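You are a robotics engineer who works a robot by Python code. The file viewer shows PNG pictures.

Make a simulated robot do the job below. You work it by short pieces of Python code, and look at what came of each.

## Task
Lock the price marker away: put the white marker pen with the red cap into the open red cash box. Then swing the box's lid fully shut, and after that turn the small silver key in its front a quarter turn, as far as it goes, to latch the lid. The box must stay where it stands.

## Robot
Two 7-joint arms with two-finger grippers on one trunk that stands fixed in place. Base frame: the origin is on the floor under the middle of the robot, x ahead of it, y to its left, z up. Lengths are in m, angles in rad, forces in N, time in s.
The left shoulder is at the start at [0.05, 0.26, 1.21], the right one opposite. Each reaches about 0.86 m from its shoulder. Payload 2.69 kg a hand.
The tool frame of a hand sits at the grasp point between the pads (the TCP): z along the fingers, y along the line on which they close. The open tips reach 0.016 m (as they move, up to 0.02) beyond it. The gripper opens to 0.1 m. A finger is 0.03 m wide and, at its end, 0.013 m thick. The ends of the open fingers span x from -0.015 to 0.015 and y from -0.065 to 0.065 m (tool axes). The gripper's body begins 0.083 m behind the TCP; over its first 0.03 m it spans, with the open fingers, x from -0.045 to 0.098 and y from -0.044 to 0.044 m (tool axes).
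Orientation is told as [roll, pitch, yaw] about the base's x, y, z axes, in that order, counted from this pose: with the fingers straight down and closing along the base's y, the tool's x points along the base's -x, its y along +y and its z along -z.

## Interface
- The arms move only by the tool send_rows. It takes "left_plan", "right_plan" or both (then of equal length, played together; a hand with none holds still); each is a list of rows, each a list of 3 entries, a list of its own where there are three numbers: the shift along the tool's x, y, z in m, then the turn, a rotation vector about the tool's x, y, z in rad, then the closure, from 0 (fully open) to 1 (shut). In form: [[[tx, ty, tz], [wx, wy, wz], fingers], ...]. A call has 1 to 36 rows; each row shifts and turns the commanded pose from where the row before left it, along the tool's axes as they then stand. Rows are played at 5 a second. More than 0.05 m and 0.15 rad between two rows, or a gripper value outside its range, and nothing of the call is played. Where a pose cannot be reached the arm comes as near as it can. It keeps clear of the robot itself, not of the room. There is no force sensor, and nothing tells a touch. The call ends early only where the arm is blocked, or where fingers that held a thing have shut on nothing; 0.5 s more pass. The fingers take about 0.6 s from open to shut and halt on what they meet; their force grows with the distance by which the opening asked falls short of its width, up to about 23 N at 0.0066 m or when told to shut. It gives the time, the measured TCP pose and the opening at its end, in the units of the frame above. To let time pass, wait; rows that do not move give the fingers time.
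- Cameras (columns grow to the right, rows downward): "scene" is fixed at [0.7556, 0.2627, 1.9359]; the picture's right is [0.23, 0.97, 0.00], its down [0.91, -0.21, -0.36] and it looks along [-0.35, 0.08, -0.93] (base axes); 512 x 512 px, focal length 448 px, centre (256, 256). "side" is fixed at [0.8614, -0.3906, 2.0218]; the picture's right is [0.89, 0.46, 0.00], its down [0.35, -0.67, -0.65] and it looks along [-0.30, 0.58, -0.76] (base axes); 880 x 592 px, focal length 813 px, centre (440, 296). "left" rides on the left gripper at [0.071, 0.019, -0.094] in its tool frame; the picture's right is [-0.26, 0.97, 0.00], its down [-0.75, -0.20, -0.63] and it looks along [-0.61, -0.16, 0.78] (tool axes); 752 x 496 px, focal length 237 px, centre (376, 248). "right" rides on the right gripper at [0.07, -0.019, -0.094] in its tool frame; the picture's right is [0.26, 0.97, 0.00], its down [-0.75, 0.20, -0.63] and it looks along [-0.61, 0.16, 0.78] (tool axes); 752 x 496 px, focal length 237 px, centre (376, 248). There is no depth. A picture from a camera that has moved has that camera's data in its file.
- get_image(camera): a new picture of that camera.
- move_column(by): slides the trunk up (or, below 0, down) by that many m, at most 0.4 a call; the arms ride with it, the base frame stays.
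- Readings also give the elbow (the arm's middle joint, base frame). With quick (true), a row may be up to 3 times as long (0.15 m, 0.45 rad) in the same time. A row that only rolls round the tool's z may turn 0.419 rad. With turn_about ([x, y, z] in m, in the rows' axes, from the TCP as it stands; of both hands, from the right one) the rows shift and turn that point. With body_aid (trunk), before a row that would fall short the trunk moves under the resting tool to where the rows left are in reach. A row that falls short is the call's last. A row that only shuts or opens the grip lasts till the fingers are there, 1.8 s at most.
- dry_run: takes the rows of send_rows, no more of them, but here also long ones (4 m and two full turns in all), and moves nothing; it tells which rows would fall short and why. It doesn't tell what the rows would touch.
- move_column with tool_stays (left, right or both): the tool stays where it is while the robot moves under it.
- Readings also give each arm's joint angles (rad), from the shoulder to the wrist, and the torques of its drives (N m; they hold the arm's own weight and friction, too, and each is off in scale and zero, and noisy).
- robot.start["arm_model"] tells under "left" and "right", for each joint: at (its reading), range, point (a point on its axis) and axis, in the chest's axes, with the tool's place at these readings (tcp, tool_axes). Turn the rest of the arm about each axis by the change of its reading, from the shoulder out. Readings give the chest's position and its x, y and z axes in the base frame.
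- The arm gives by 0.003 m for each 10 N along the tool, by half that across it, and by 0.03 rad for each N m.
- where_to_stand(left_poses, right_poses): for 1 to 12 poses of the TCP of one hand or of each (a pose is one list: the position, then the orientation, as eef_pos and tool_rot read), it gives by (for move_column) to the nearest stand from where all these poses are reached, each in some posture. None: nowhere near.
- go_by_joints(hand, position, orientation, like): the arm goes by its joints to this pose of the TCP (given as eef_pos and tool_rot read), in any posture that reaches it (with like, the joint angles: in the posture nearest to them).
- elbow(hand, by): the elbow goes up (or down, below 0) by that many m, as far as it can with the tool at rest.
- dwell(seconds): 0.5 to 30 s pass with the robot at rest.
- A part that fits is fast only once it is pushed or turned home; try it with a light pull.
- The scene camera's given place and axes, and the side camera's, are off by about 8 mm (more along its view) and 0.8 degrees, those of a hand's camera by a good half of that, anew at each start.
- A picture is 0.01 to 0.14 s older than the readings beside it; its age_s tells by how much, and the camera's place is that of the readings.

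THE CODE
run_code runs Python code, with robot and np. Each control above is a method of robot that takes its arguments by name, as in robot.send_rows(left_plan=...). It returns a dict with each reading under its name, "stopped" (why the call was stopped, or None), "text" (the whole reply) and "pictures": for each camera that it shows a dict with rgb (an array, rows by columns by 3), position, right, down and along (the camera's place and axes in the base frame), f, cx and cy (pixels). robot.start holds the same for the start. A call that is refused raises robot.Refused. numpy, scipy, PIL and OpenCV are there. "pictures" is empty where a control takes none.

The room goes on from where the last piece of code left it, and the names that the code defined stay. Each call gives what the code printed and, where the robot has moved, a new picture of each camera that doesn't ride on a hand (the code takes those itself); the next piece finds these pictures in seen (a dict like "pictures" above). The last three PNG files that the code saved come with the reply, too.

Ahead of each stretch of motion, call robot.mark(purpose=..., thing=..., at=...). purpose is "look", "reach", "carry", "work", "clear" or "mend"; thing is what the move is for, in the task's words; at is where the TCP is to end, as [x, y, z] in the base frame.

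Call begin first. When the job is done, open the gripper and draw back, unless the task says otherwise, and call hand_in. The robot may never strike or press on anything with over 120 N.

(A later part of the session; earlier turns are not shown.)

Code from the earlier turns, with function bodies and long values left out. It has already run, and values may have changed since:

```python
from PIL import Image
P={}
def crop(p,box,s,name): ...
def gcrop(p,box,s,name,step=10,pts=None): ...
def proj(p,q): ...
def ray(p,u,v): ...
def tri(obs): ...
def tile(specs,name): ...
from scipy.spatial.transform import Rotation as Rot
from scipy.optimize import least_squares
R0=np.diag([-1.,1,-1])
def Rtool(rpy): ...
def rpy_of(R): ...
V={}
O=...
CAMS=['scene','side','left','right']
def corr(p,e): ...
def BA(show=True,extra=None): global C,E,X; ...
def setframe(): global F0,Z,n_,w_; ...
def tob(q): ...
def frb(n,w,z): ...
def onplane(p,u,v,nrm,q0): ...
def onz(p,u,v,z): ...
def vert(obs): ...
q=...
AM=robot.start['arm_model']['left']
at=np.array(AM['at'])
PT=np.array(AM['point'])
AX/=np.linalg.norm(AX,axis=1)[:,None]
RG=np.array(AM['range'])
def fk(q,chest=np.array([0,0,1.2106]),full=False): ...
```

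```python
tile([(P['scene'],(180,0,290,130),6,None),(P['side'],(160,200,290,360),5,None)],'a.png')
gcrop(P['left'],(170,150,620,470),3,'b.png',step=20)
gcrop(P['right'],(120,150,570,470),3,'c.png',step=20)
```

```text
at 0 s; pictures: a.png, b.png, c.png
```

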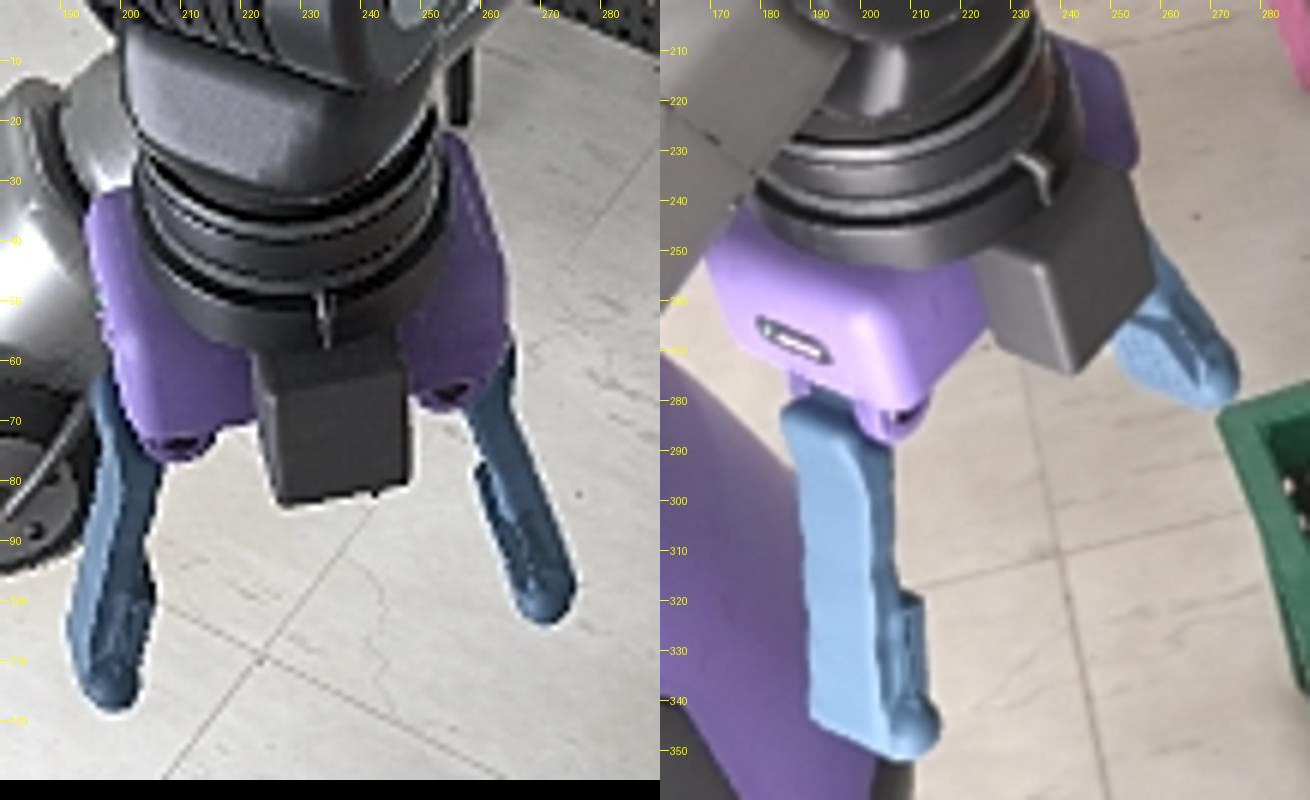

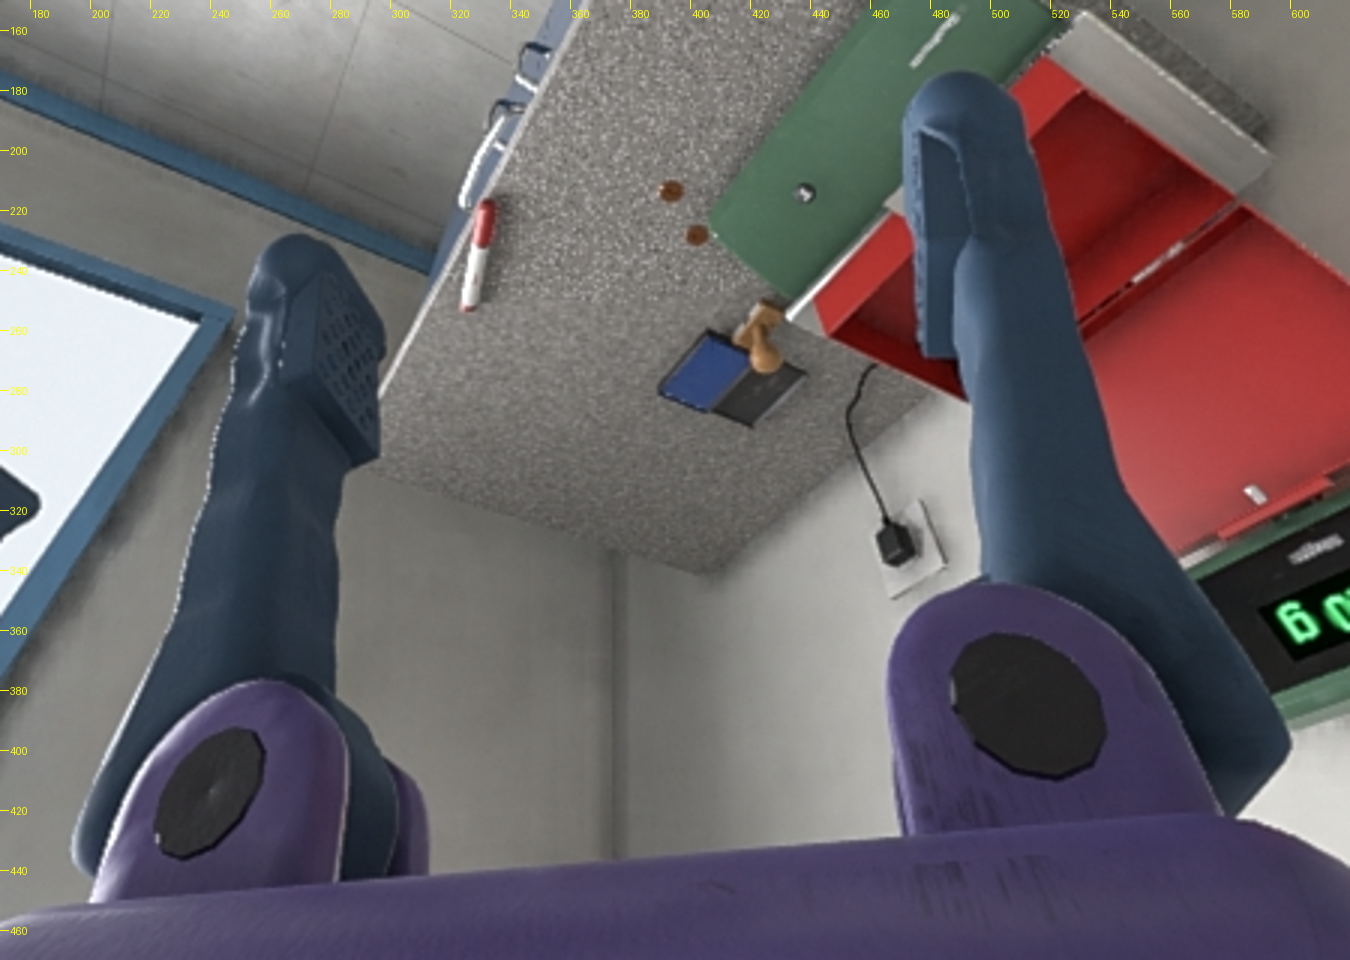

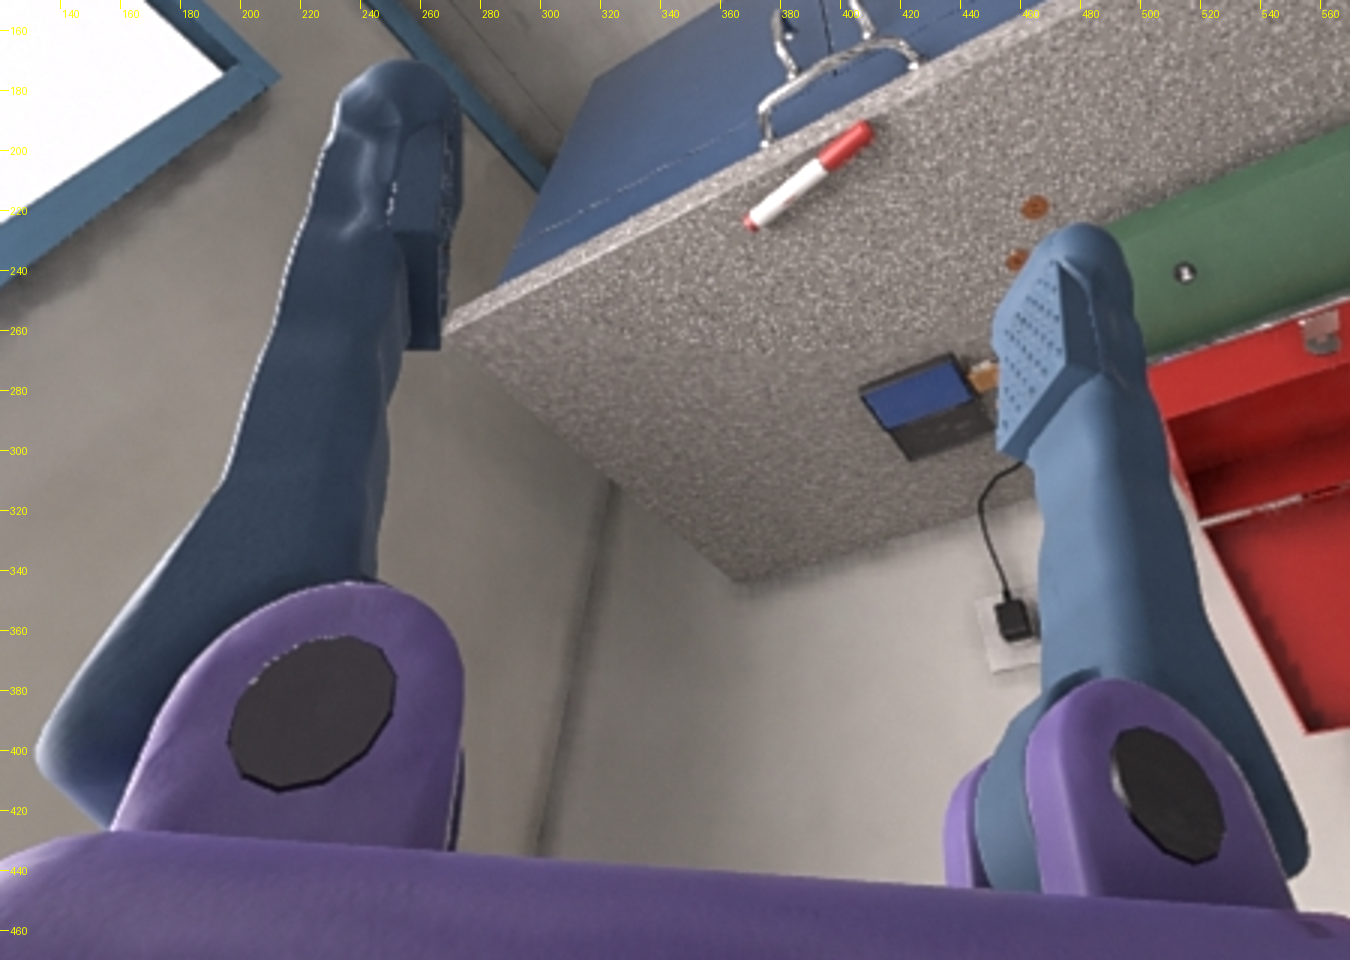

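```python
def toolcam(p,pos,rpy):
    R=Rtool(rpy);q=dict(p);q['position']=R.T@(p['position']-pos)
    for k in('right','down','along'):q[k]=R.T@p[k]
    return q
def mirror(p):
    q=dict(p);m=np.array([1,-1,1])
    for k in('position','right','down','along'):q[k]=p[k]*m
    return q
S=robot.start
TL=toolcam(C['left'],np.array(S['left_eef_pos']),S['left_tool_rot']);TR=toolcam(C['right'],np.array(S['right_eef_pos']),S['right_tool_rot'])
L=lambda x,y:(170+x/3,150+y/3);Rr=lambda x,y:(120+x/3,150+y/3)
for nm,(a,b,c,d) in dict(pivot=(L(1028,705),L(210,793),Rr(1168,795),Rr(312,713)),padrear=(L(925,237),L(315,375),Rr(1068,368),Rr(438,232)),padrear2=(L(925,357),L(380,455),Rr(1000,450),Rr(441,348)),padfront=(L(920,128),L(325,272),Rr(1058,262),Rr(440,120)),heel=(L(1290,745),L(74,860),Rr(1305,862),Rr(37,755))).items():
    print(nm,tri([(TL,*a),(mirror(TL),*b),(TR,*c),(mirror(TR),*d)]))
print([onplane(TL,*L(*uv),np.array([1,0,0]),np.array([.013,0,0])) for uv in [(965,72),(905,125),(1020,110),(1085,340),(970,420),(1120,480)]])
def ik(p,R,q0,chest=np.array([0,0,1.2106]),it=60):
    q=q0.copy()
    for _ in range(it):
        pp,RR,ps,ax=fk(q,chest,True)
        e=np.r_[p-pp,0.3*Rot.from_matrix(R@RR.T).as_rotvec()]
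        if np.linalg.norm(e)<1e-5:break
        J=np.vstack([np.cross(ax,pp-ps).T,0.3*ax.T])
        dq=J.T@np.linalg.solve(J@J.T+1e-4*np.eye(6),e);dq*=min(1,0.2/np.abs(dq).max())
        q=np.clip(q+dq,RG[:,0]+.02,RG[:,1]-.02)
    return q,np.linalg.norm(e)
def axes(z,x):
    z=z/np.linalg.norm(z);x=x-z*(x@z);x/=np.linalg.norm(x);return np.stack([x,np.cross(z,x),z],1)
def rot(a,ang): return Rot.from_rotvec(np.array(a,float)/np.linalg.norm(a)*ang).as_matrix()
def rows_from(p0,Ra,poses):
    out=[]
    for p,R,g in poses:
        out.append([(Ra.T@(p-p0)).tolist(),Rot.from_matrix(Ra.T@R).as_rotvec().tolist(),float(g)]);p0,Ra=p,R
    return out
d2r=np.pi/180
md=X['mtail']-X['mcap'];myaw=np.arctan2(md[1],md[0]);mc=(X['mtail']+X['mcap'])/2;print(mc,myaw/d2r,np.linalg.norm(md))
p0=np.array(S['left_eef_pos']);Ra=Rtool(S['left_tool_rot'])
Rm=Rtool([0,0,myaw]);Rb=rot(w_,-20*d2r)@Rtool([0,0,-np.pi/4])
zl=(n_-w_)
seq=[(mc+[0,0,.1],Rm,0.4),(mc,Rm,.4),(mc+[0,0,.2],Rm,1),(frb(.07,0,1.1),Rb,1),(frb(.075,0,1.0),Rb,1),(frb(.05,0,1.1),Rb,0),
(frb(.22,.115,1.17),axes(zl,-Z),0),(frb(.09,.115,1.17),axes(zl,-Z+.5*(n_+w_)),0),(frb(.02,.115,1.06),axes(zl,n_+w_),0),(frb(-.08,0,1.01),axes(n_,w_),0),(frb(-.03,0,1.01),axes(n_,w_),0),(frb(-.03,0,1.01),axes(n_,-Z),0)]
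print(robot.dry_run(left_plan=rows_from(p0,Ra,seq))['text'])
```

```text
pivot (array([ 0.0133,  0.0321, -0.0759]), [array([-3.8,  4.4]), array([0.5, 2.8]), array([ 0.2, -3.2]), array([-4.5, -4.5])])
padrear (array([ 0.0126,  0.0425, -0.0235]), [array([-1.8,  5.6]), array([-1.1,  1.6]), array([-0.9, -4.2]), array([-2.8, -3. ])])
padrear2 (array([-0.0081,  0.0427, -0.0227]), [array([-1.8,  2. ]), array([-0.5,  2.4]), array([-0.8, -2.3]), array([-2.1, -2.4])])
padfront (array([0.0115, 0.0515, 0.0051]), [array([-0.6,  3.7]), array([-0.9,  1.9]), array([-1. , -2.5]), array([-1. , -3.3])])
heel (array([ 0.0082,  0.0481, -0.0781]), [array([-5.1,  4.4]), array([1.8, 1.8]), array([ 1.1, -3.1]), array([-7. , -3.5])])
[array([0.013 , 0.064 , 0.0202]), array([0.013 , 0.0503, 0.0077]), array([0.013 , 0.0659, 0.0042]), array([ 0.013 ,  0.0525, -0.0427]), array([ 0.013 ,  0.0386, -0.05  ]), array([ 0.013 ,  0.0476, -0.0588])]
[0.5874 0.1129 0.8842] -30.966410329998936 0.13384376271808146
left hand would fall short: row 1, 2, 3, 4, 5, 6, 7, 8, 9, 10, 11, 12 (row 1: joint 1, 2 at its end (1 is at the shoulder); short by 0.139 m and 0.14 rad; another posture of the arm reaches the last pose; with body_aid the robot looks for a place from which the rows are in reach)
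at 0 s; pictures: scene, side
```

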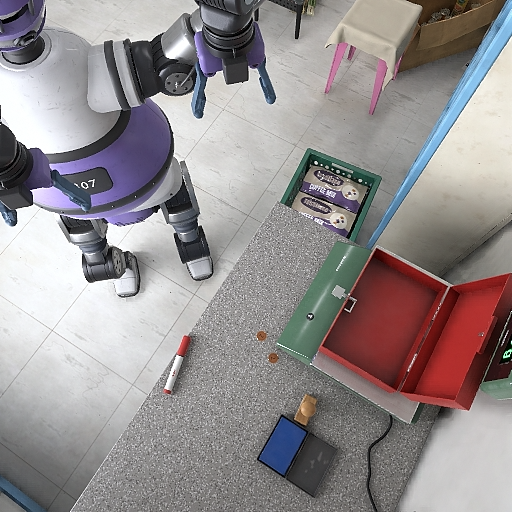

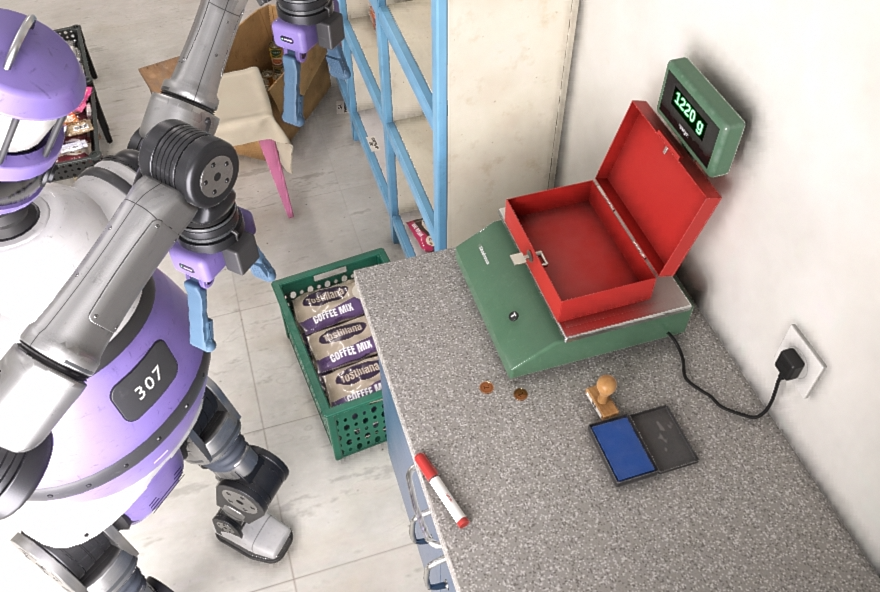

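```python
rng=np.random.default_rng(0)
qs=np.array(S['left_joint angles'])
pre=mc+[0,0,.09]
sols=[]
for i in range(150):
    q,e=ik(pre,Rm,rng.uniform(RG[:,0],RG[:,1]))
    if e<1e-4: sols.append(q)
sols.sort(key=lambda q:np.linalg.norm(q-qs))
for q in sols[:40]: print(np.round(q,2),np.round(fk(q,full=True)[2][3],3),round(np.linalg.norm(q-qs),2))
print(robot.where_to_stand(left_poses=[list(p)+list(rpy_of(R)) for p,R,g in seq])['text'])
```

```text
[ 1.18  0.23 -0.97  1.21 -2.13  1.86 -2.91] [0.355 0.318 1.097] 3.32
[ 1.19  0.23 -0.99  1.21 -2.11  1.85 -2.9 ] [0.356 0.32  1.1  ] 3.32
[ 1.15  0.21 -0.91  1.21 -2.19  1.89 -2.93] [0.353 0.312 1.089] 3.32
[ 1.14  0.19 -0.88  1.21 -2.22  1.91 -2.94] [0.352 0.309 1.085] 3.32
[ 1.24  0.26 -1.09  1.21 -2.02  1.8  -2.87] [0.359 0.328 1.114] 3.33
[ 1.11  0.17 -0.83  1.21 -2.27  1.93 -2.96] [0.35  0.302 1.077] 3.33
[ 1.41  0.32 -1.4   1.21 -1.76  1.63 -2.81] [0.366 0.344 1.163] 3.45
[ 1.42  0.32 -1.41  1.21 -1.75  1.63 -2.81] [0.366 0.345 1.165] 3.46
[ 1.45  0.32 -1.46  1.21 -1.7   1.6  -2.81] [0.367 0.346 1.174] 3.49
[ 1.54  0.33 -1.61  1.21 -1.58  1.51 -2.8 ] [0.369 0.347 1.199] 3.6
[ 1.59  0.32 -1.7   1.21 -1.51  1.46 -2.8 ] [0.369 0.345 1.213] 3.67
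[ 1.59  0.32 -1.7   1.21 -1.51  1.46 -2.8 ] [0.369 0.345 1.213] 3.67
[ 1.7   0.3  -1.89  1.21 -1.35  1.35 -2.82] [0.369 0.339 1.245] 3.84
[ 1.71  0.29 -1.92  1.21 -1.33  1.34 -2.82] [0.369 0.337 1.249] 3.87
[ 1.81  0.25 -2.09  1.21 -1.17  1.24 -2.85] [0.367 0.325 1.276] 4.05
[ 1.93  0.16 -2.35  1.21 -0.92  1.1  -2.94] [0.362 0.298 1.313] 4.33
[ 1.06  0.12 -0.72  1.21  0.74 -1.99  0.13] [0.345 0.287 1.063] 5.69
[ 1.07  0.14 -0.75  1.21  0.77 -1.98  0.14] [0.346 0.291 1.066] 5.7
[ 1.1   0.17 -0.82  1.21  0.85 -1.94  0.18] [0.349 0.301 1.076] 5.73
[ 1.12  0.18 -0.85  1.21  0.89 -1.93  0.19] [0.35  0.305 1.08 ] 5.74
[ 1.12  0.18 -0.85  1.21  0.89 -1.93  0.19] [0.35  0.305 1.08 ] 5.74
[ 1.13  0.19 -0.87  1.21  0.91 -1.92  0.2 ] [0.351 0.307 1.083] 5.75
[ 1.33  0.3  -1.25  1.21  1.26 -1.71  0.31] [0.363 0.339 1.139] 5.89
[ 1.4   0.32 -1.37  1.21  1.37 -1.64  0.33] [0.366 0.344 1.159] 5.95
[ 1.52  0.33 -1.58  1.21  1.53 -1.53  0.34] [0.369 0.347 1.193] 6.04
[ 1.55  0.33 -1.63  1.21  1.58 -1.5   0.34] [0.369 0.347 1.202] 6.07
[ 1.68  0.3  -1.86  1.21  1.77 -1.37  0.33] [0.369 0.34  1.24 ] 6.2
[ 1.86  0.22 -2.2   1.21  2.07 -1.18  0.26] [0.366 0.315 1.293] 6.42
[ 1.91  0.18 -2.3   1.21  2.18 -1.12  0.22] [0.363 0.303 1.307] 6.5
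[ 1.93  0.16 -2.35  1.21  2.23 -1.1   0.2 ] [0.362 0.297 1.313] 6.53
solution.py:74: UserWarning: Gimbal lock detected. Setting third angle to zero since it is not possible to uniquely determine all angles.
by: 0.0
at 0 s; pictures: scene, side
```

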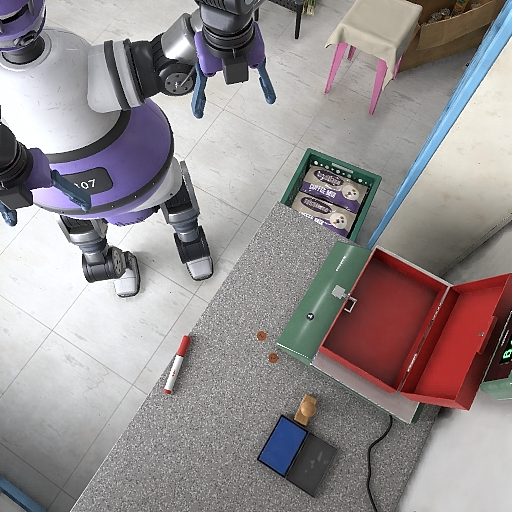

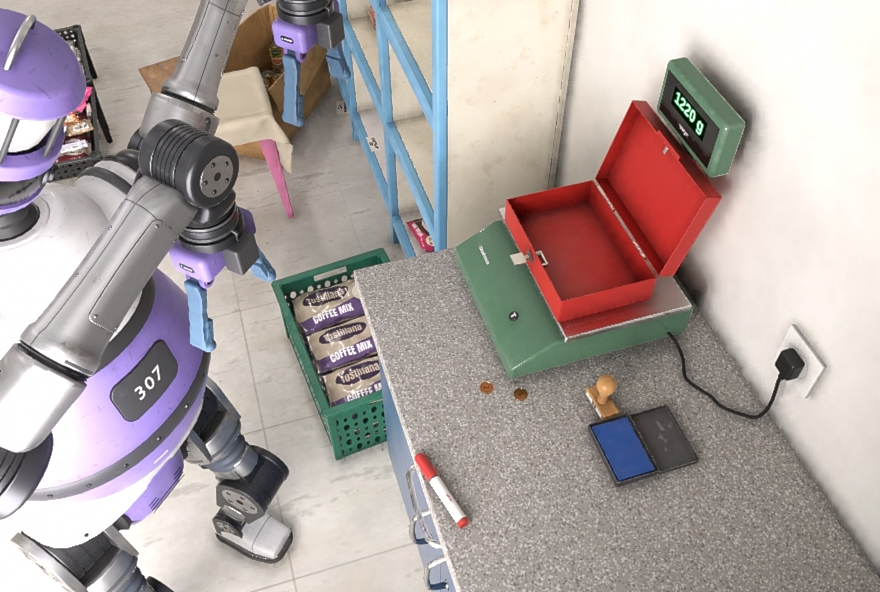

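```python
Rm=Rtool([0,0,myaw+np.pi]);Rb=rot(w_,-8*d2r)@Rtool([0,0,3*np.pi/4])
pre=mc+[0,0,.085]
qt,e=ik(pre,Rm,np.array([1.33,0.3,-1.25,1.21,-1.88,1.71,0.31]));print(qt,e,Rb[:,2])
for s in np.linspace(0,1,11):
    p,R,ps,_=fk(qs+(qt-qs)*s,full=True);u=(pre-p0)/np.linalg.norm(pre-p0)
    print(round(s,1),p,R[:,2],ps[3],ps[5],np.linalg.norm(np.cross(p-p0,u)).round(3))
def interp(pa,Ra,pb,Rb,N):
    rv=Rot.from_matrix(Ra.T@Rb).as_rotvec()
    return [(pa+(pb-pa)*s,Ra@Rot.from_rotvec(rv*s).as_matrix()) for s in np.arange(1,N+1)/N]
seq=[(mc+[0,0,.012],Rm,.4),(mc+[0,0.05,.15],Rm,1),(frb(.075,0,1.09),Rb,1),(frb(.078,0,1.0),Rb,1),(frb(.05,0,1.1),Rb,0),
(frb(.22,.115,1.17),axes(zl,Z),0),(frb(.09,.115,1.17),axes(zl,Z-.5*(n_+w_)),0),(frb(.02,.115,1.06),axes(zl,-n_-w_),0),(frb(-.08,0,1.01),axes(n_,-w_),0),(frb(-.03,0,1.01),axes(n_,-w_),0),(frb(-.03,0,1.01),axes(n_,Z),0)]
q=qt.copy();pa,Ra=pre,Rm
for p,R,g in seq:
    for pp,RR in interp(pa,Ra,p,R,15): q,e=ik(pp,RR,q)
    pa,Ra=p,R;print(np.round(q,2),round(e,4),fk(q,full=True)[2][3])
```

```text
[ 1.3222  0.2982 -1.2539  1.2044 -1.8819  1.7047  0.3068] 2.385321254461934e-07 [ 0.0984  0.0984 -0.9903]
0.0 [0.2895 0.3382 1.3669] [ 0.0019 -0.0003 -1.    ] [0.0567 0.5073 1.4299] [0.2891 0.3382 1.5719] 0.0
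0.1 [0.3086 0.4142 1.3454] [ 0.0857 -0.1564 -0.984 ] [0.04   0.5467 1.375 ] [0.2911 0.4462 1.5471] 0.081
0.2 [0.3296 0.4753 1.299 ] [ 0.1396 -0.2893 -0.947 ] [0.0387 0.5741 1.3132] [0.3011 0.5345 1.4931] 0.158
0.3 [0.3579 0.5105 1.2341] [ 0.1547 -0.3995 -0.9036] [0.0539 0.5882 1.2503] [0.3263 0.5924 1.4194] 0.219
0.4 [0.3953 0.5135 1.1614] [ 0.1294 -0.484  -0.8655] [0.0848 0.5883 1.1922] [0.3688 0.6127 1.3389] 0.257
0.5 [0.4388 0.4837 1.0923] [ 0.0686 -0.5344 -0.8424] [0.1284 0.5743 1.1444] [0.4249 0.5933 1.265 ] 0.264
0.6 [0.4828 0.4263 1.0355] [-0.0137 -0.5386 -0.8424] [0.1804 0.5469 1.1108] [0.4857 0.5367 1.2081] 0.242
0.7 [0.5213 0.3505 0.9953] [-0.0934 -0.4852 -0.8694] [0.2354 0.5076 1.0939] [0.5406 0.45   1.1735] 0.195
0.8 [0.5509 0.2673 0.972 ] [-0.1383 -0.3695 -0.9189] [0.2876 0.4582 1.094 ] [0.5793 0.343  1.1604] 0.133
0.9 [0.5719 0.1861 0.9638] [-0.1148 -0.1999 -0.9731] [0.3315 0.401  1.1096] [0.5955 0.2271 1.1633] 0.066
1.0 [0.5874 0.1129 0.9692] [ 0.  0. -1.] [0.3627 0.3387 1.1375] [0.5874 0.113  1.1742] 0.0
[ 1.22  0.28 -1.3   1.15 -1.94  1.58  0.28] 0.0 [0.3548 0.3335 1.1056]
[ 1.41  0.41 -1.2   1.27 -1.81  1.81  0.26] 0.0 [0.3572 0.3741 1.1669]
[ 1.57  0.85 -1.21  0.81 -1.92  1.72 -0.89] 0.0 [0.2808 0.4966 1.2168]
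[ 1.4   0.87 -1.21  0.83 -1.9   1.56 -0.86] 0.0 [0.2743 0.5008 1.1786]
[ 1.55  0.93 -1.19  0.99 -1.89  1.77 -0.79] 0.0 [0.2636 0.5124 1.2137]
[ 0.87  1.18 -0.46  0.79 -0.7   0.58 -1.33] 0.0 [0.1651 0.5613 1.1378]
[-0.61  1.32  0.72  1.58 -0.72  0.19 -1.67] 0.0 [0.0218 0.5827 1.1446]
[-0.46  0.89  0.61  1.77 -1.19  0.25 -2.52] 0.0 [-0.0243  0.5231  1.0247]
[-1.13  2.55  0.23  2.07  0.3  -1.83 -1.95] 0.0231 [0.3079 0.4414 1.3101]
[-1.13  2.55  0.18  1.93  0.28 -1.67 -1.96] 0.0118 [0.3074 0.4423 1.3096]
[-1.13  2.55  0.18  1.93  0.28 -1.67 -0.39] 0.0119 [0.3074 0.4423 1.3096]
at 0 s; pictures: none, as the robot has not moved
```

```python
import warnings;warnings.filterwarnings('ignore')
N=14
def plan_js(qa,qb,wp=8,wr=.7):
    Q0=np.array([qa+(qb-qa)*s for s in np.linspace(0,1,N+1)])
    def f(x):
        Q=np.vstack([qa,x.reshape(-1,7),qb]);F=[fk(q) for q in Q]
        Pp=np.array([a for a,b in F]);Zs=np.array([b.ravel() for a,b in F])
        return np.r_[np.diff(Q,axis=0).ravel(),wp*np.diff(Pp,axis=0).ravel(),wr*np.diff(Zs,axis=0).ravel()]
    s=least_squares(f,Q0[1:-1].ravel(),max_nfev=15)
    return np.vstack([qa,s.x.reshape(-1,7),qb])
Rs=Rtool(S['left_tool_rot'])
cands={}
for wp,wr in [(8,.7),(16,1.0)]:
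    Q=plan_js(qs,qt,wp,wr);cands[wp]=Q
    for q in Q[::2]:
        p,R,ps,_=fk(q,full=True);print(np.round(q,2),p,R[:,2],np.linalg.norm(np.cross(p-p0,u)).round(3))
    poses=[(*fk(q),0.) for q in Q[1:]]
    print(robot.dry_run(left_plan=rows_from(p0,Rs,poses))['text'])
    print(robot.dry_run(left_plan=rows_from(p0,Rs,poses+seq))['text'])
```

```text
[ 0.04  2.26  0.72  1.78 -0.65  1.98 -2.47] [0.2895 0.3382 1.3669] [ 0.0019 -0.0003 -1.    ] 0.0
[ 0.21  1.95  0.49  1.98 -0.7   1.7  -2.08] [0.3079 0.346  1.2953] [ 0.1321 -0.3117 -0.9409] 0.045
[ 0.47  1.59  0.18  2.1  -0.9   1.57 -1.67] [0.3381 0.3368 1.2295] [ 0.2242 -0.5197 -0.8244] 0.071
[ 0.71  1.28 -0.15  2.1  -1.16  1.59 -1.25] [0.3861 0.3054 1.1729] [ 0.2122 -0.5764 -0.7892] 0.07
[ 0.91  1.03 -0.46  2.   -1.4   1.65 -0.84] [0.4408 0.2618 1.1211] [ 0.1538 -0.5254 -0.8368] 0.056
[ 1.07  0.8  -0.75  1.82 -1.61  1.7  -0.45] [0.4947 0.2131 1.0703] [ 0.0878 -0.4022 -0.9113] 0.037
[ 1.21  0.57 -1.01  1.56 -1.77  1.72 -0.07] [0.5446 0.1626 1.0195] [ 0.0306 -0.2211 -0.9748] 0.018
[ 1.32  0.3  -1.25  1.2  -1.88  1.7   0.31] [0.5874 0.1129 0.9692] [ 0.  0. -1.] 0.0
left hand would fall short: row 12, 13, 14 (row 12: joint 1, 2 at its end (1 is at the shoulder); short by 0.004 m and 0.017 rad; another posture of the arm reaches the last pose; with body_aid the robot looks for a place from which the rows are in reach)
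left hand would fall short: row 12, 13, 14, 15, 16, 17 (row 12: joint 1, 2 at its end (1 is at the shoulder); short by 0.004 m and 0.017 rad; another posture of the arm reaches the last pose; with body_aid the robot looks for a place from which the rows are in reach)
[ 0.04  2.26  0.72  1.78 -0.65  1.98 -2.47] [0.2895 0.3382 1.3669] [ 0.0019 -0.0003 -1.    ] 0.0
[ 0.2   1.98  0.51  2.   -0.69  1.59 -2.08] [0.3184 0.3244 1.3014] [ 0.1941 -0.3532 -0.9152] 0.023
[ 0.47  1.6   0.18  2.18 -0.93  1.37 -1.65] [0.3521 0.3048 1.2391] [ 0.3444 -0.5679 -0.7476] 0.038
[ 0.76  1.26 -0.19  2.2  -1.26  1.44 -1.2 ] [0.3974 0.2727 1.183 ] [ 0.3438 -0.5886 -0.7317] 0.037
[ 0.95  1.01 -0.51  2.1  -1.52  1.56 -0.77] [0.4464 0.2346 1.1293] [ 0.2851 -0.4997 -0.8179] 0.029
[ 1.1   0.79 -0.8   1.91 -1.71  1.65 -0.38] [0.4952 0.1946 1.076 ] [ 0.201  -0.3558 -0.9127] 0.019
[ 1.23  0.57 -1.05  1.62 -1.83  1.7  -0.02] [0.5426 0.1537 1.0226] [ 0.0999 -0.1798 -0.9786] 0.009
[ 1.32  0.3  -1.25  1.2  -1.88  1.7   0.31] [0.5874 0.1129 0.9692] [ 0.  0. -1.] 0.0
left hand would fall short: row 12, 13, 14 (row 12: joint 1, 2 at its end (1 is at the shoulder); short by 0.004 m and 0.017 rad; another posture of the arm reaches the last pose; with body_aid the robot looks for a place from which the rows are in reach)
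left hand would fall short: row 12, 13, 14, 15, 16, 17 (row 12: joint 1, 2 at its end (1 is at the shoulder); short by 0.004 m and 0.017 rad; another posture of the arm reaches the last pose; with body_aid the robot looks for a place from which the rows are in reach)
at 0 s; pictures: scene, side
```

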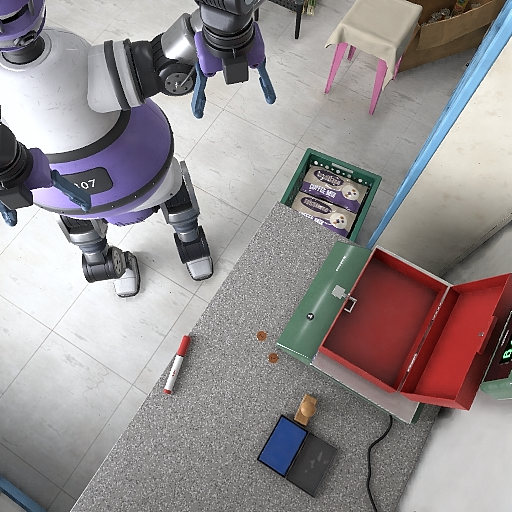

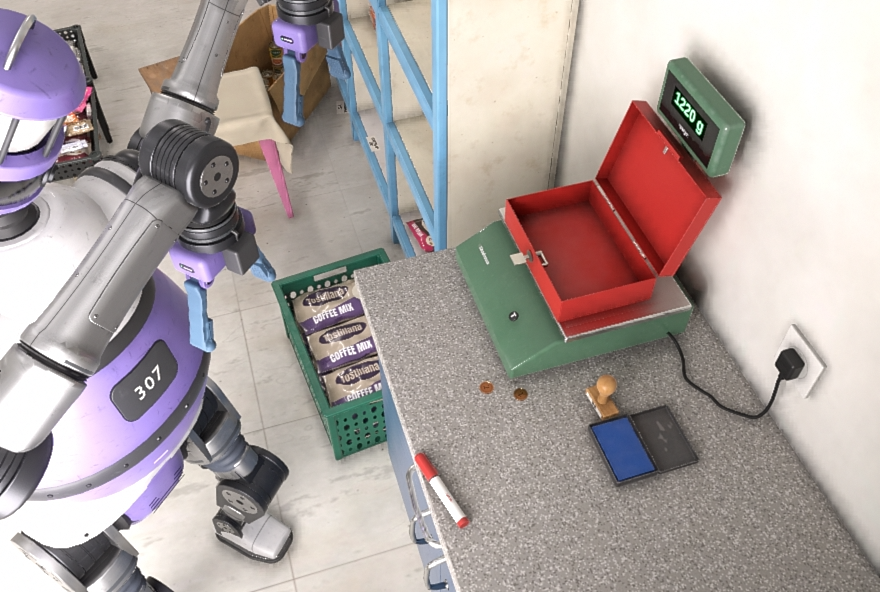

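```python
Q=cands[8]
for k in (7,8,10):
    pe=fk(Q[k])[0];uu=(pe-p0)/np.linalg.norm(pe-p0)
    print(k)
    for s in np.linspace(0,1,7):
        p,R,ps,_=fk(qs+(Q[k]-qs)*s,full=True);print(p,tob(p),R[:,2],ps[3],np.linalg.norm(np.cross(p-p0,uu)).round(3))
```

```text
7
[0.2895 0.3382 1.3669] [-0.309   0.0678  1.3669] [ 0.0019 -0.0003 -1.    ] [0.0567 0.5073 1.4299] 0.0
[0.2993 0.3879 1.3335] [-0.267   0.096   1.3335] [ 0.0757 -0.1155 -0.9904] [0.0389 0.5447 1.3783] 0.056
[0.3143 0.4171 1.2894] [-0.2358  0.1061  1.2894] [ 0.1328 -0.2247 -0.9653] [0.0358 0.5716 1.3203] 0.095
[0.3362 0.4213 1.2415] [-0.2173  0.0935  1.2415] [ 0.1712 -0.3264 -0.9296] [0.0485 0.5867 1.2612] 0.111
[0.3636 0.399  1.198 ] [-0.2136  0.0584  1.198 ] [ 0.1912 -0.4182 -0.888 ] [0.0764 0.5895 1.2062] 0.099
[0.3916 0.3519 1.1652] [-0.2271  0.0053  1.1652] [ 0.1947 -0.4972 -0.8455] [0.117  0.5798 1.1603] 0.061
[0.4132 0.2845 1.1467] [-0.2595 -0.0576  1.1467] [ 0.1854 -0.5613 -0.8066] [0.1665 0.558  1.1275] 0.0
8
[0.2895 0.3382 1.3669] [-0.309   0.0678  1.3669] [ 0.0019 -0.0003 -1.    ] [0.0567 0.5073 1.4299] 0.0
[0.3015 0.3978 1.3306] [-0.2584  0.1015  1.3306] [ 0.0803 -0.1239 -0.989 ] [0.0377 0.5482 1.3722] 0.068
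[0.3198 0.4323 1.2794] [-0.2211  0.1129  1.2794] [ 0.135  -0.238  -0.9618] [0.0371 0.5759 1.3073] 0.116
[0.3475 0.4351 1.2235] [-0.1995  0.0953  1.2235] [ 0.1647 -0.3398 -0.926 ] [0.056  0.589  1.2424] 0.135
[0.3821 0.4048 1.1737] [-0.1965  0.0494  1.1737] [ 0.1724 -0.4244 -0.8889] [0.0929 0.5868 1.1849] 0.121
[0.4163 0.3446 1.1385] [-0.2148 -0.0174  1.1385] [ 0.1653 -0.4871 -0.8576] [0.1435 0.5694 1.1409] 0.074
[0.4408 0.2618 1.1211] [-0.256  -0.0932  1.1211] [ 0.1538 -0.5254 -0.8368] [0.202  0.5376 1.115 ] 0.0
10
[0.2895 0.3382 1.3669] [-0.309   0.0678  1.3669] [ 0.0019 -0.0003 -1.    ] [0.0567 0.5073 1.4299] 0.0
[0.3067 0.4174 1.3257] [-0.2409  0.1116  1.3257] [ 0.0907 -0.1482 -0.9848] [0.0362 0.5544 1.3605] 0.09
[0.3329 0.4614 1.2597] [-0.1912  0.1243  1.2597] [ 0.1374 -0.2763 -0.9512] [0.042  0.5825 1.2828] 0.156
[0.3732 0.4591 1.1863] [-0.1643  0.0941  1.1863] [ 0.1416 -0.3774 -0.9152] [0.0746 0.5897 1.209 ] 0.182
[0.4223 0.4098 1.1244] [-0.1645  0.0245  1.1244] [ 0.1155 -0.4385 -0.8913] [0.1294 0.5753 1.1505] 0.16
[0.4673 0.3225 1.0855] [-0.1943 -0.069   1.0855] [ 0.0854 -0.4472 -0.8904] [0.1974 0.5403 1.1159] 0.095
[0.4947 0.2131 1.0703] [-0.2523 -0.1658  1.0703] [ 0.0878 -0.4022 -0.9113] [0.2672 0.4876 1.1089] 0.0
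at 0 s; pictures: none, as the robot has not moved
```

```python
def upd(r,quiet=False):
    global st,cp,cR
    st=r;cp=np.array(r['left_eef_pos']);cR=Rtool(r['left_tool_rot'])
    if not quiet: print('\n'.join(l for l in r['text'].split('\n') if not l.startswith(('right_','chest axes'))))
robot.mark(purpose='reach',thing='white marker pen with the red cap',at=[float(mc[0]),float(mc[1]),0.897])
pe,Re=fk(Q[8]);Re=Rot.from_matrix(Re).as_matrix()
r=robot.go_by_joints(hand='left',position=pe.tolist(),orientation=rpy_of(Re).tolist(),like=Q[8].tolist());upd(r)
cmdp,cmdR=pe,Re
poses=[(*fk(q),0.) for q in Q[9:]]
print(robot.dry_run(left_plan=rows_from(cp,cR,poses+seq[:8]))['text'])
```

```text
clock: 2.9
left_eef_pos: [0.441, 0.263, 1.1198]
left_tool_rot: [-0.253, 0.524, 1.375]
left_finger_gap: 0.1002
left_joint angles: [1.035, 1.117, -0.646, 1.998, -1.332, 1.543, -0.869]
left_joint torques: [8.55, 7.04, 5.02, 0.47, 0.25, -0.52, -0.02]
left_elbow: [0.1934, 0.5521, 1.1442]
trunk travel left (down, up): [-0.268, 0.054]
chest position: [-0.0004, 0.0003, 1.2105]
every row is in reach
at 3 s; pictures: scene, side
```

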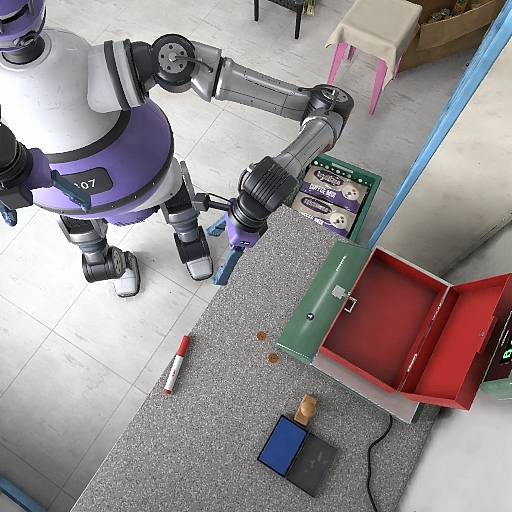

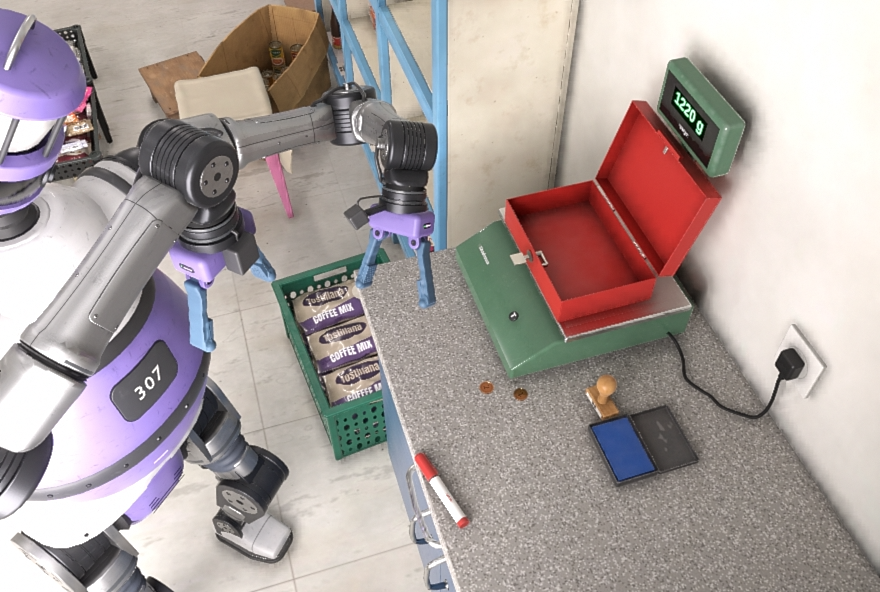

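```python
POSE={'left':(np.array(S['left_eef_pos']),S['left_tool_rot'])}
def snap(name,cam='left',s=2):
    r=robot.get_image(camera=cam);p=r['pictures'][cam];V[name]=(p,cam);C[name]=corr(p,E[cam]);POSE[name]=(cp.copy(),st['left_tool_rot'])
    if s: gcrop(p,(0,0,p['rgb'].shape[1],p['rgb'].shape[0]),s,name+'.png',step=50,pts=[x for x in X.values() if (x-p['position'])@p['along']>0.02])
    return p
snap('l1')
```

```text
at 3 s; pictures: l1.png
```

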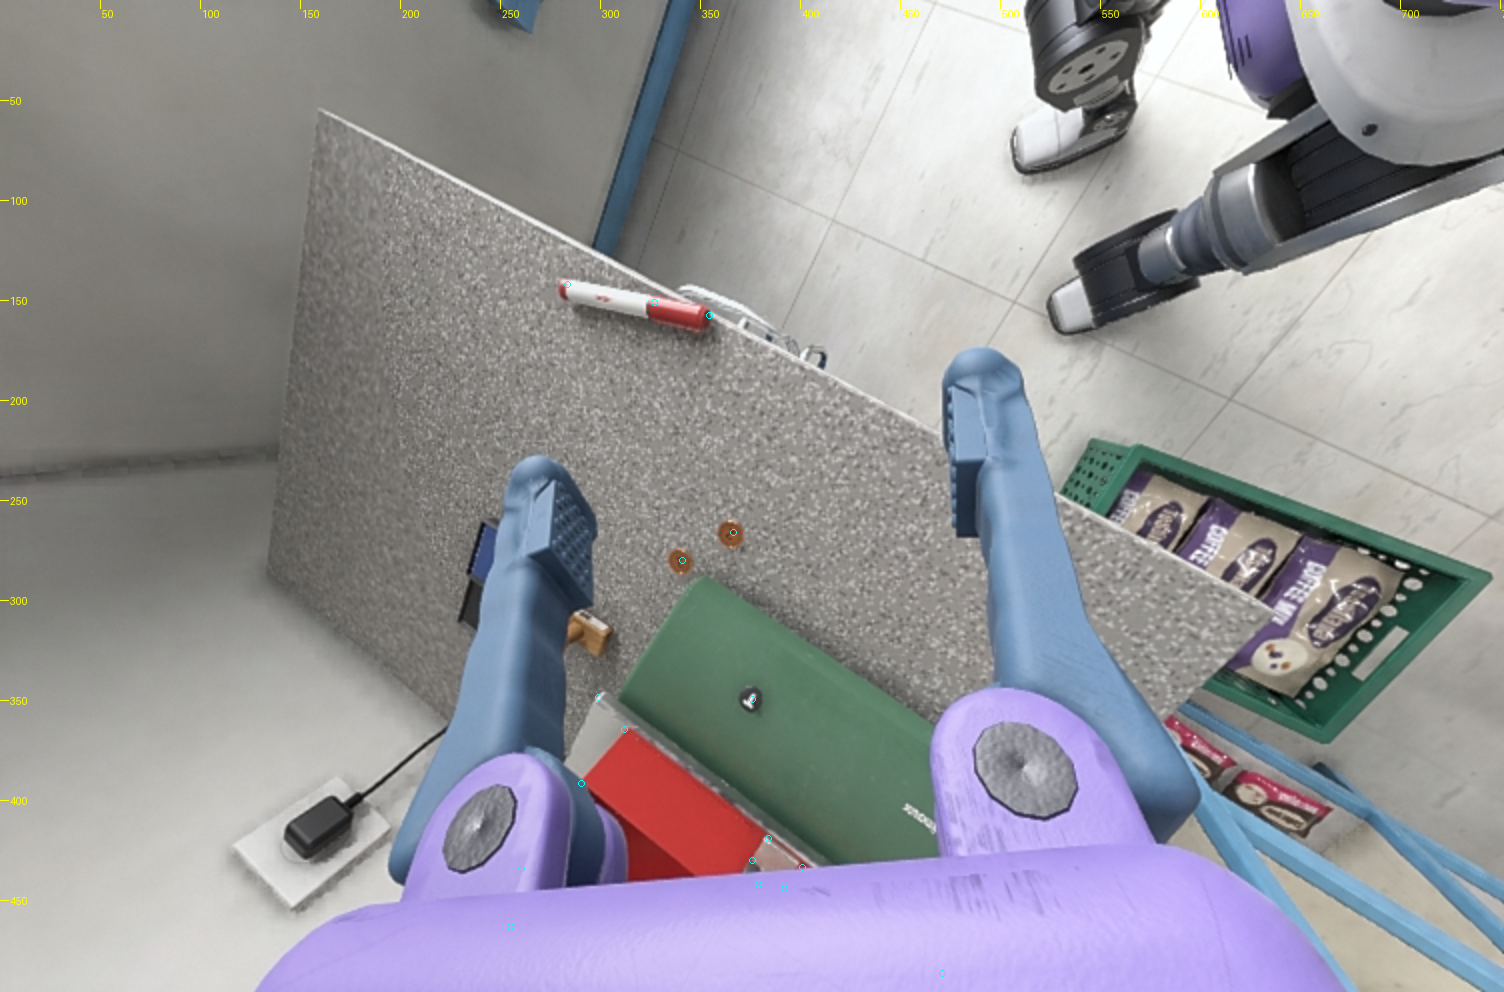

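```python
from scipy.interpolate import CubicSpline, PchipInterpolator
from scipy.spatial.transform import RotationSpline
cmdg=0.
def retime(Pd,Rd,Gd,v,wv,ease=.6):
    ds=np.maximum(np.linalg.norm(np.diff(Pd,axis=0),axis=1)/v,(Rd[:-1].inv()*Rd[1:]).magnitude()/wv)+1e-9
    s=np.r_[0,np.cumsum(ds)];T=s[-1]
    ramp=[.4,.75] if ease else []
    n=2
    while True:
        vv=np.ones(n)
        for i,a in enumerate(ramp):
            if i<n: vv[i]=min(vv[i],a);vv[n-1-i]=min(vv[n-1-i],a)
        if vv.sum()>=T:break
        n+=1
    idx=np.clip(np.searchsorted(s,np.cumsum(vv)/vv.sum()*T-1e-9),0,len(s)-1);idx[-1]=len(s)-1
    return [(Pd[i],Rd[i].as_matrix(),float(np.clip(Gd[i],0,1))) for i in idx]
def path(way,v=.04,wv=.135,start=None):
    way=[start or (cmdp,cmdR,cmdg)]+list(way)
    Pw=np.array([a for a,b,c in way]);Rw=Rot.from_matrix([b for a,b,c in way]);G=[c for a,b,c in way]
    t=np.r_[0,np.cumsum(np.maximum(np.linalg.norm(np.diff(Pw,axis=0),axis=1)/v,(Rw[:-1].inv()*Rw[1:]).magnitude()/wv)+1e-6)]
    tt=np.linspace(0,t[-1],3000)
    return retime(PchipInterpolator(t,Pw)(tt),RotationSpline(t,Rw)(tt),np.interp(tt,t,G),v,wv)
def send(poses,quiet=False):
    global cmdp,cmdR,cmdg
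    for i in range(0,len(poses),36):
        ch=poses[i:i+36]
        r=robot.send_rows(left_plan=rows_from(cmdp,cmdR,ch));upd(r,quiet)
        if r['stopped']:
            print('STOPPED',r['stopped']);cmdp,cmdR=cp.copy(),cR.copy();return r
        cmdp,cmdR,cmdg=ch[-1]
    print('rows',len(poses),'err',cp-cmdp,Rot.from_matrix(cmdR.T@cR).as_rotvec())
    return r
def dry(poses): print(robot.dry_run(left_plan=rows_from(cmdp,cmdR,poses))['text'])
pl=path([(*fk(Q[11]),.25),(mc+[0,0,.06],Rm,.5)])
dry(pl);send(pl);snap('l2')
```

```text
every row is in reach
clock: 5.7
left_eef_pos: [0.5879, 0.1118, 0.9434]
left_tool_rot: [-0.001, -0.004, 2.599]
left_finger_gap: 0.0515
left_joint angles: [1.246, 0.278, -1.196, 1.185, -1.967, 1.705, 0.278]
left_joint torques: [15.35, 0.27, 4.54, 2.14, -0.04, -0.18, -0.01]
left_elbow: [0.3576, 0.3327, 1.115]
left joints allow a turn about the tool's z of: [3.316, -2.967]
trunk travel left (down, up): [-0.268, 0.054]
chest position: [-0.0002, 0.0001, 1.2105]
rows 12 err [ 0.0005 -0.0011 -0.0008] [ 0.001  -0.004   0.0021]
at 6 s; pictures: scene, side, l2.png
```

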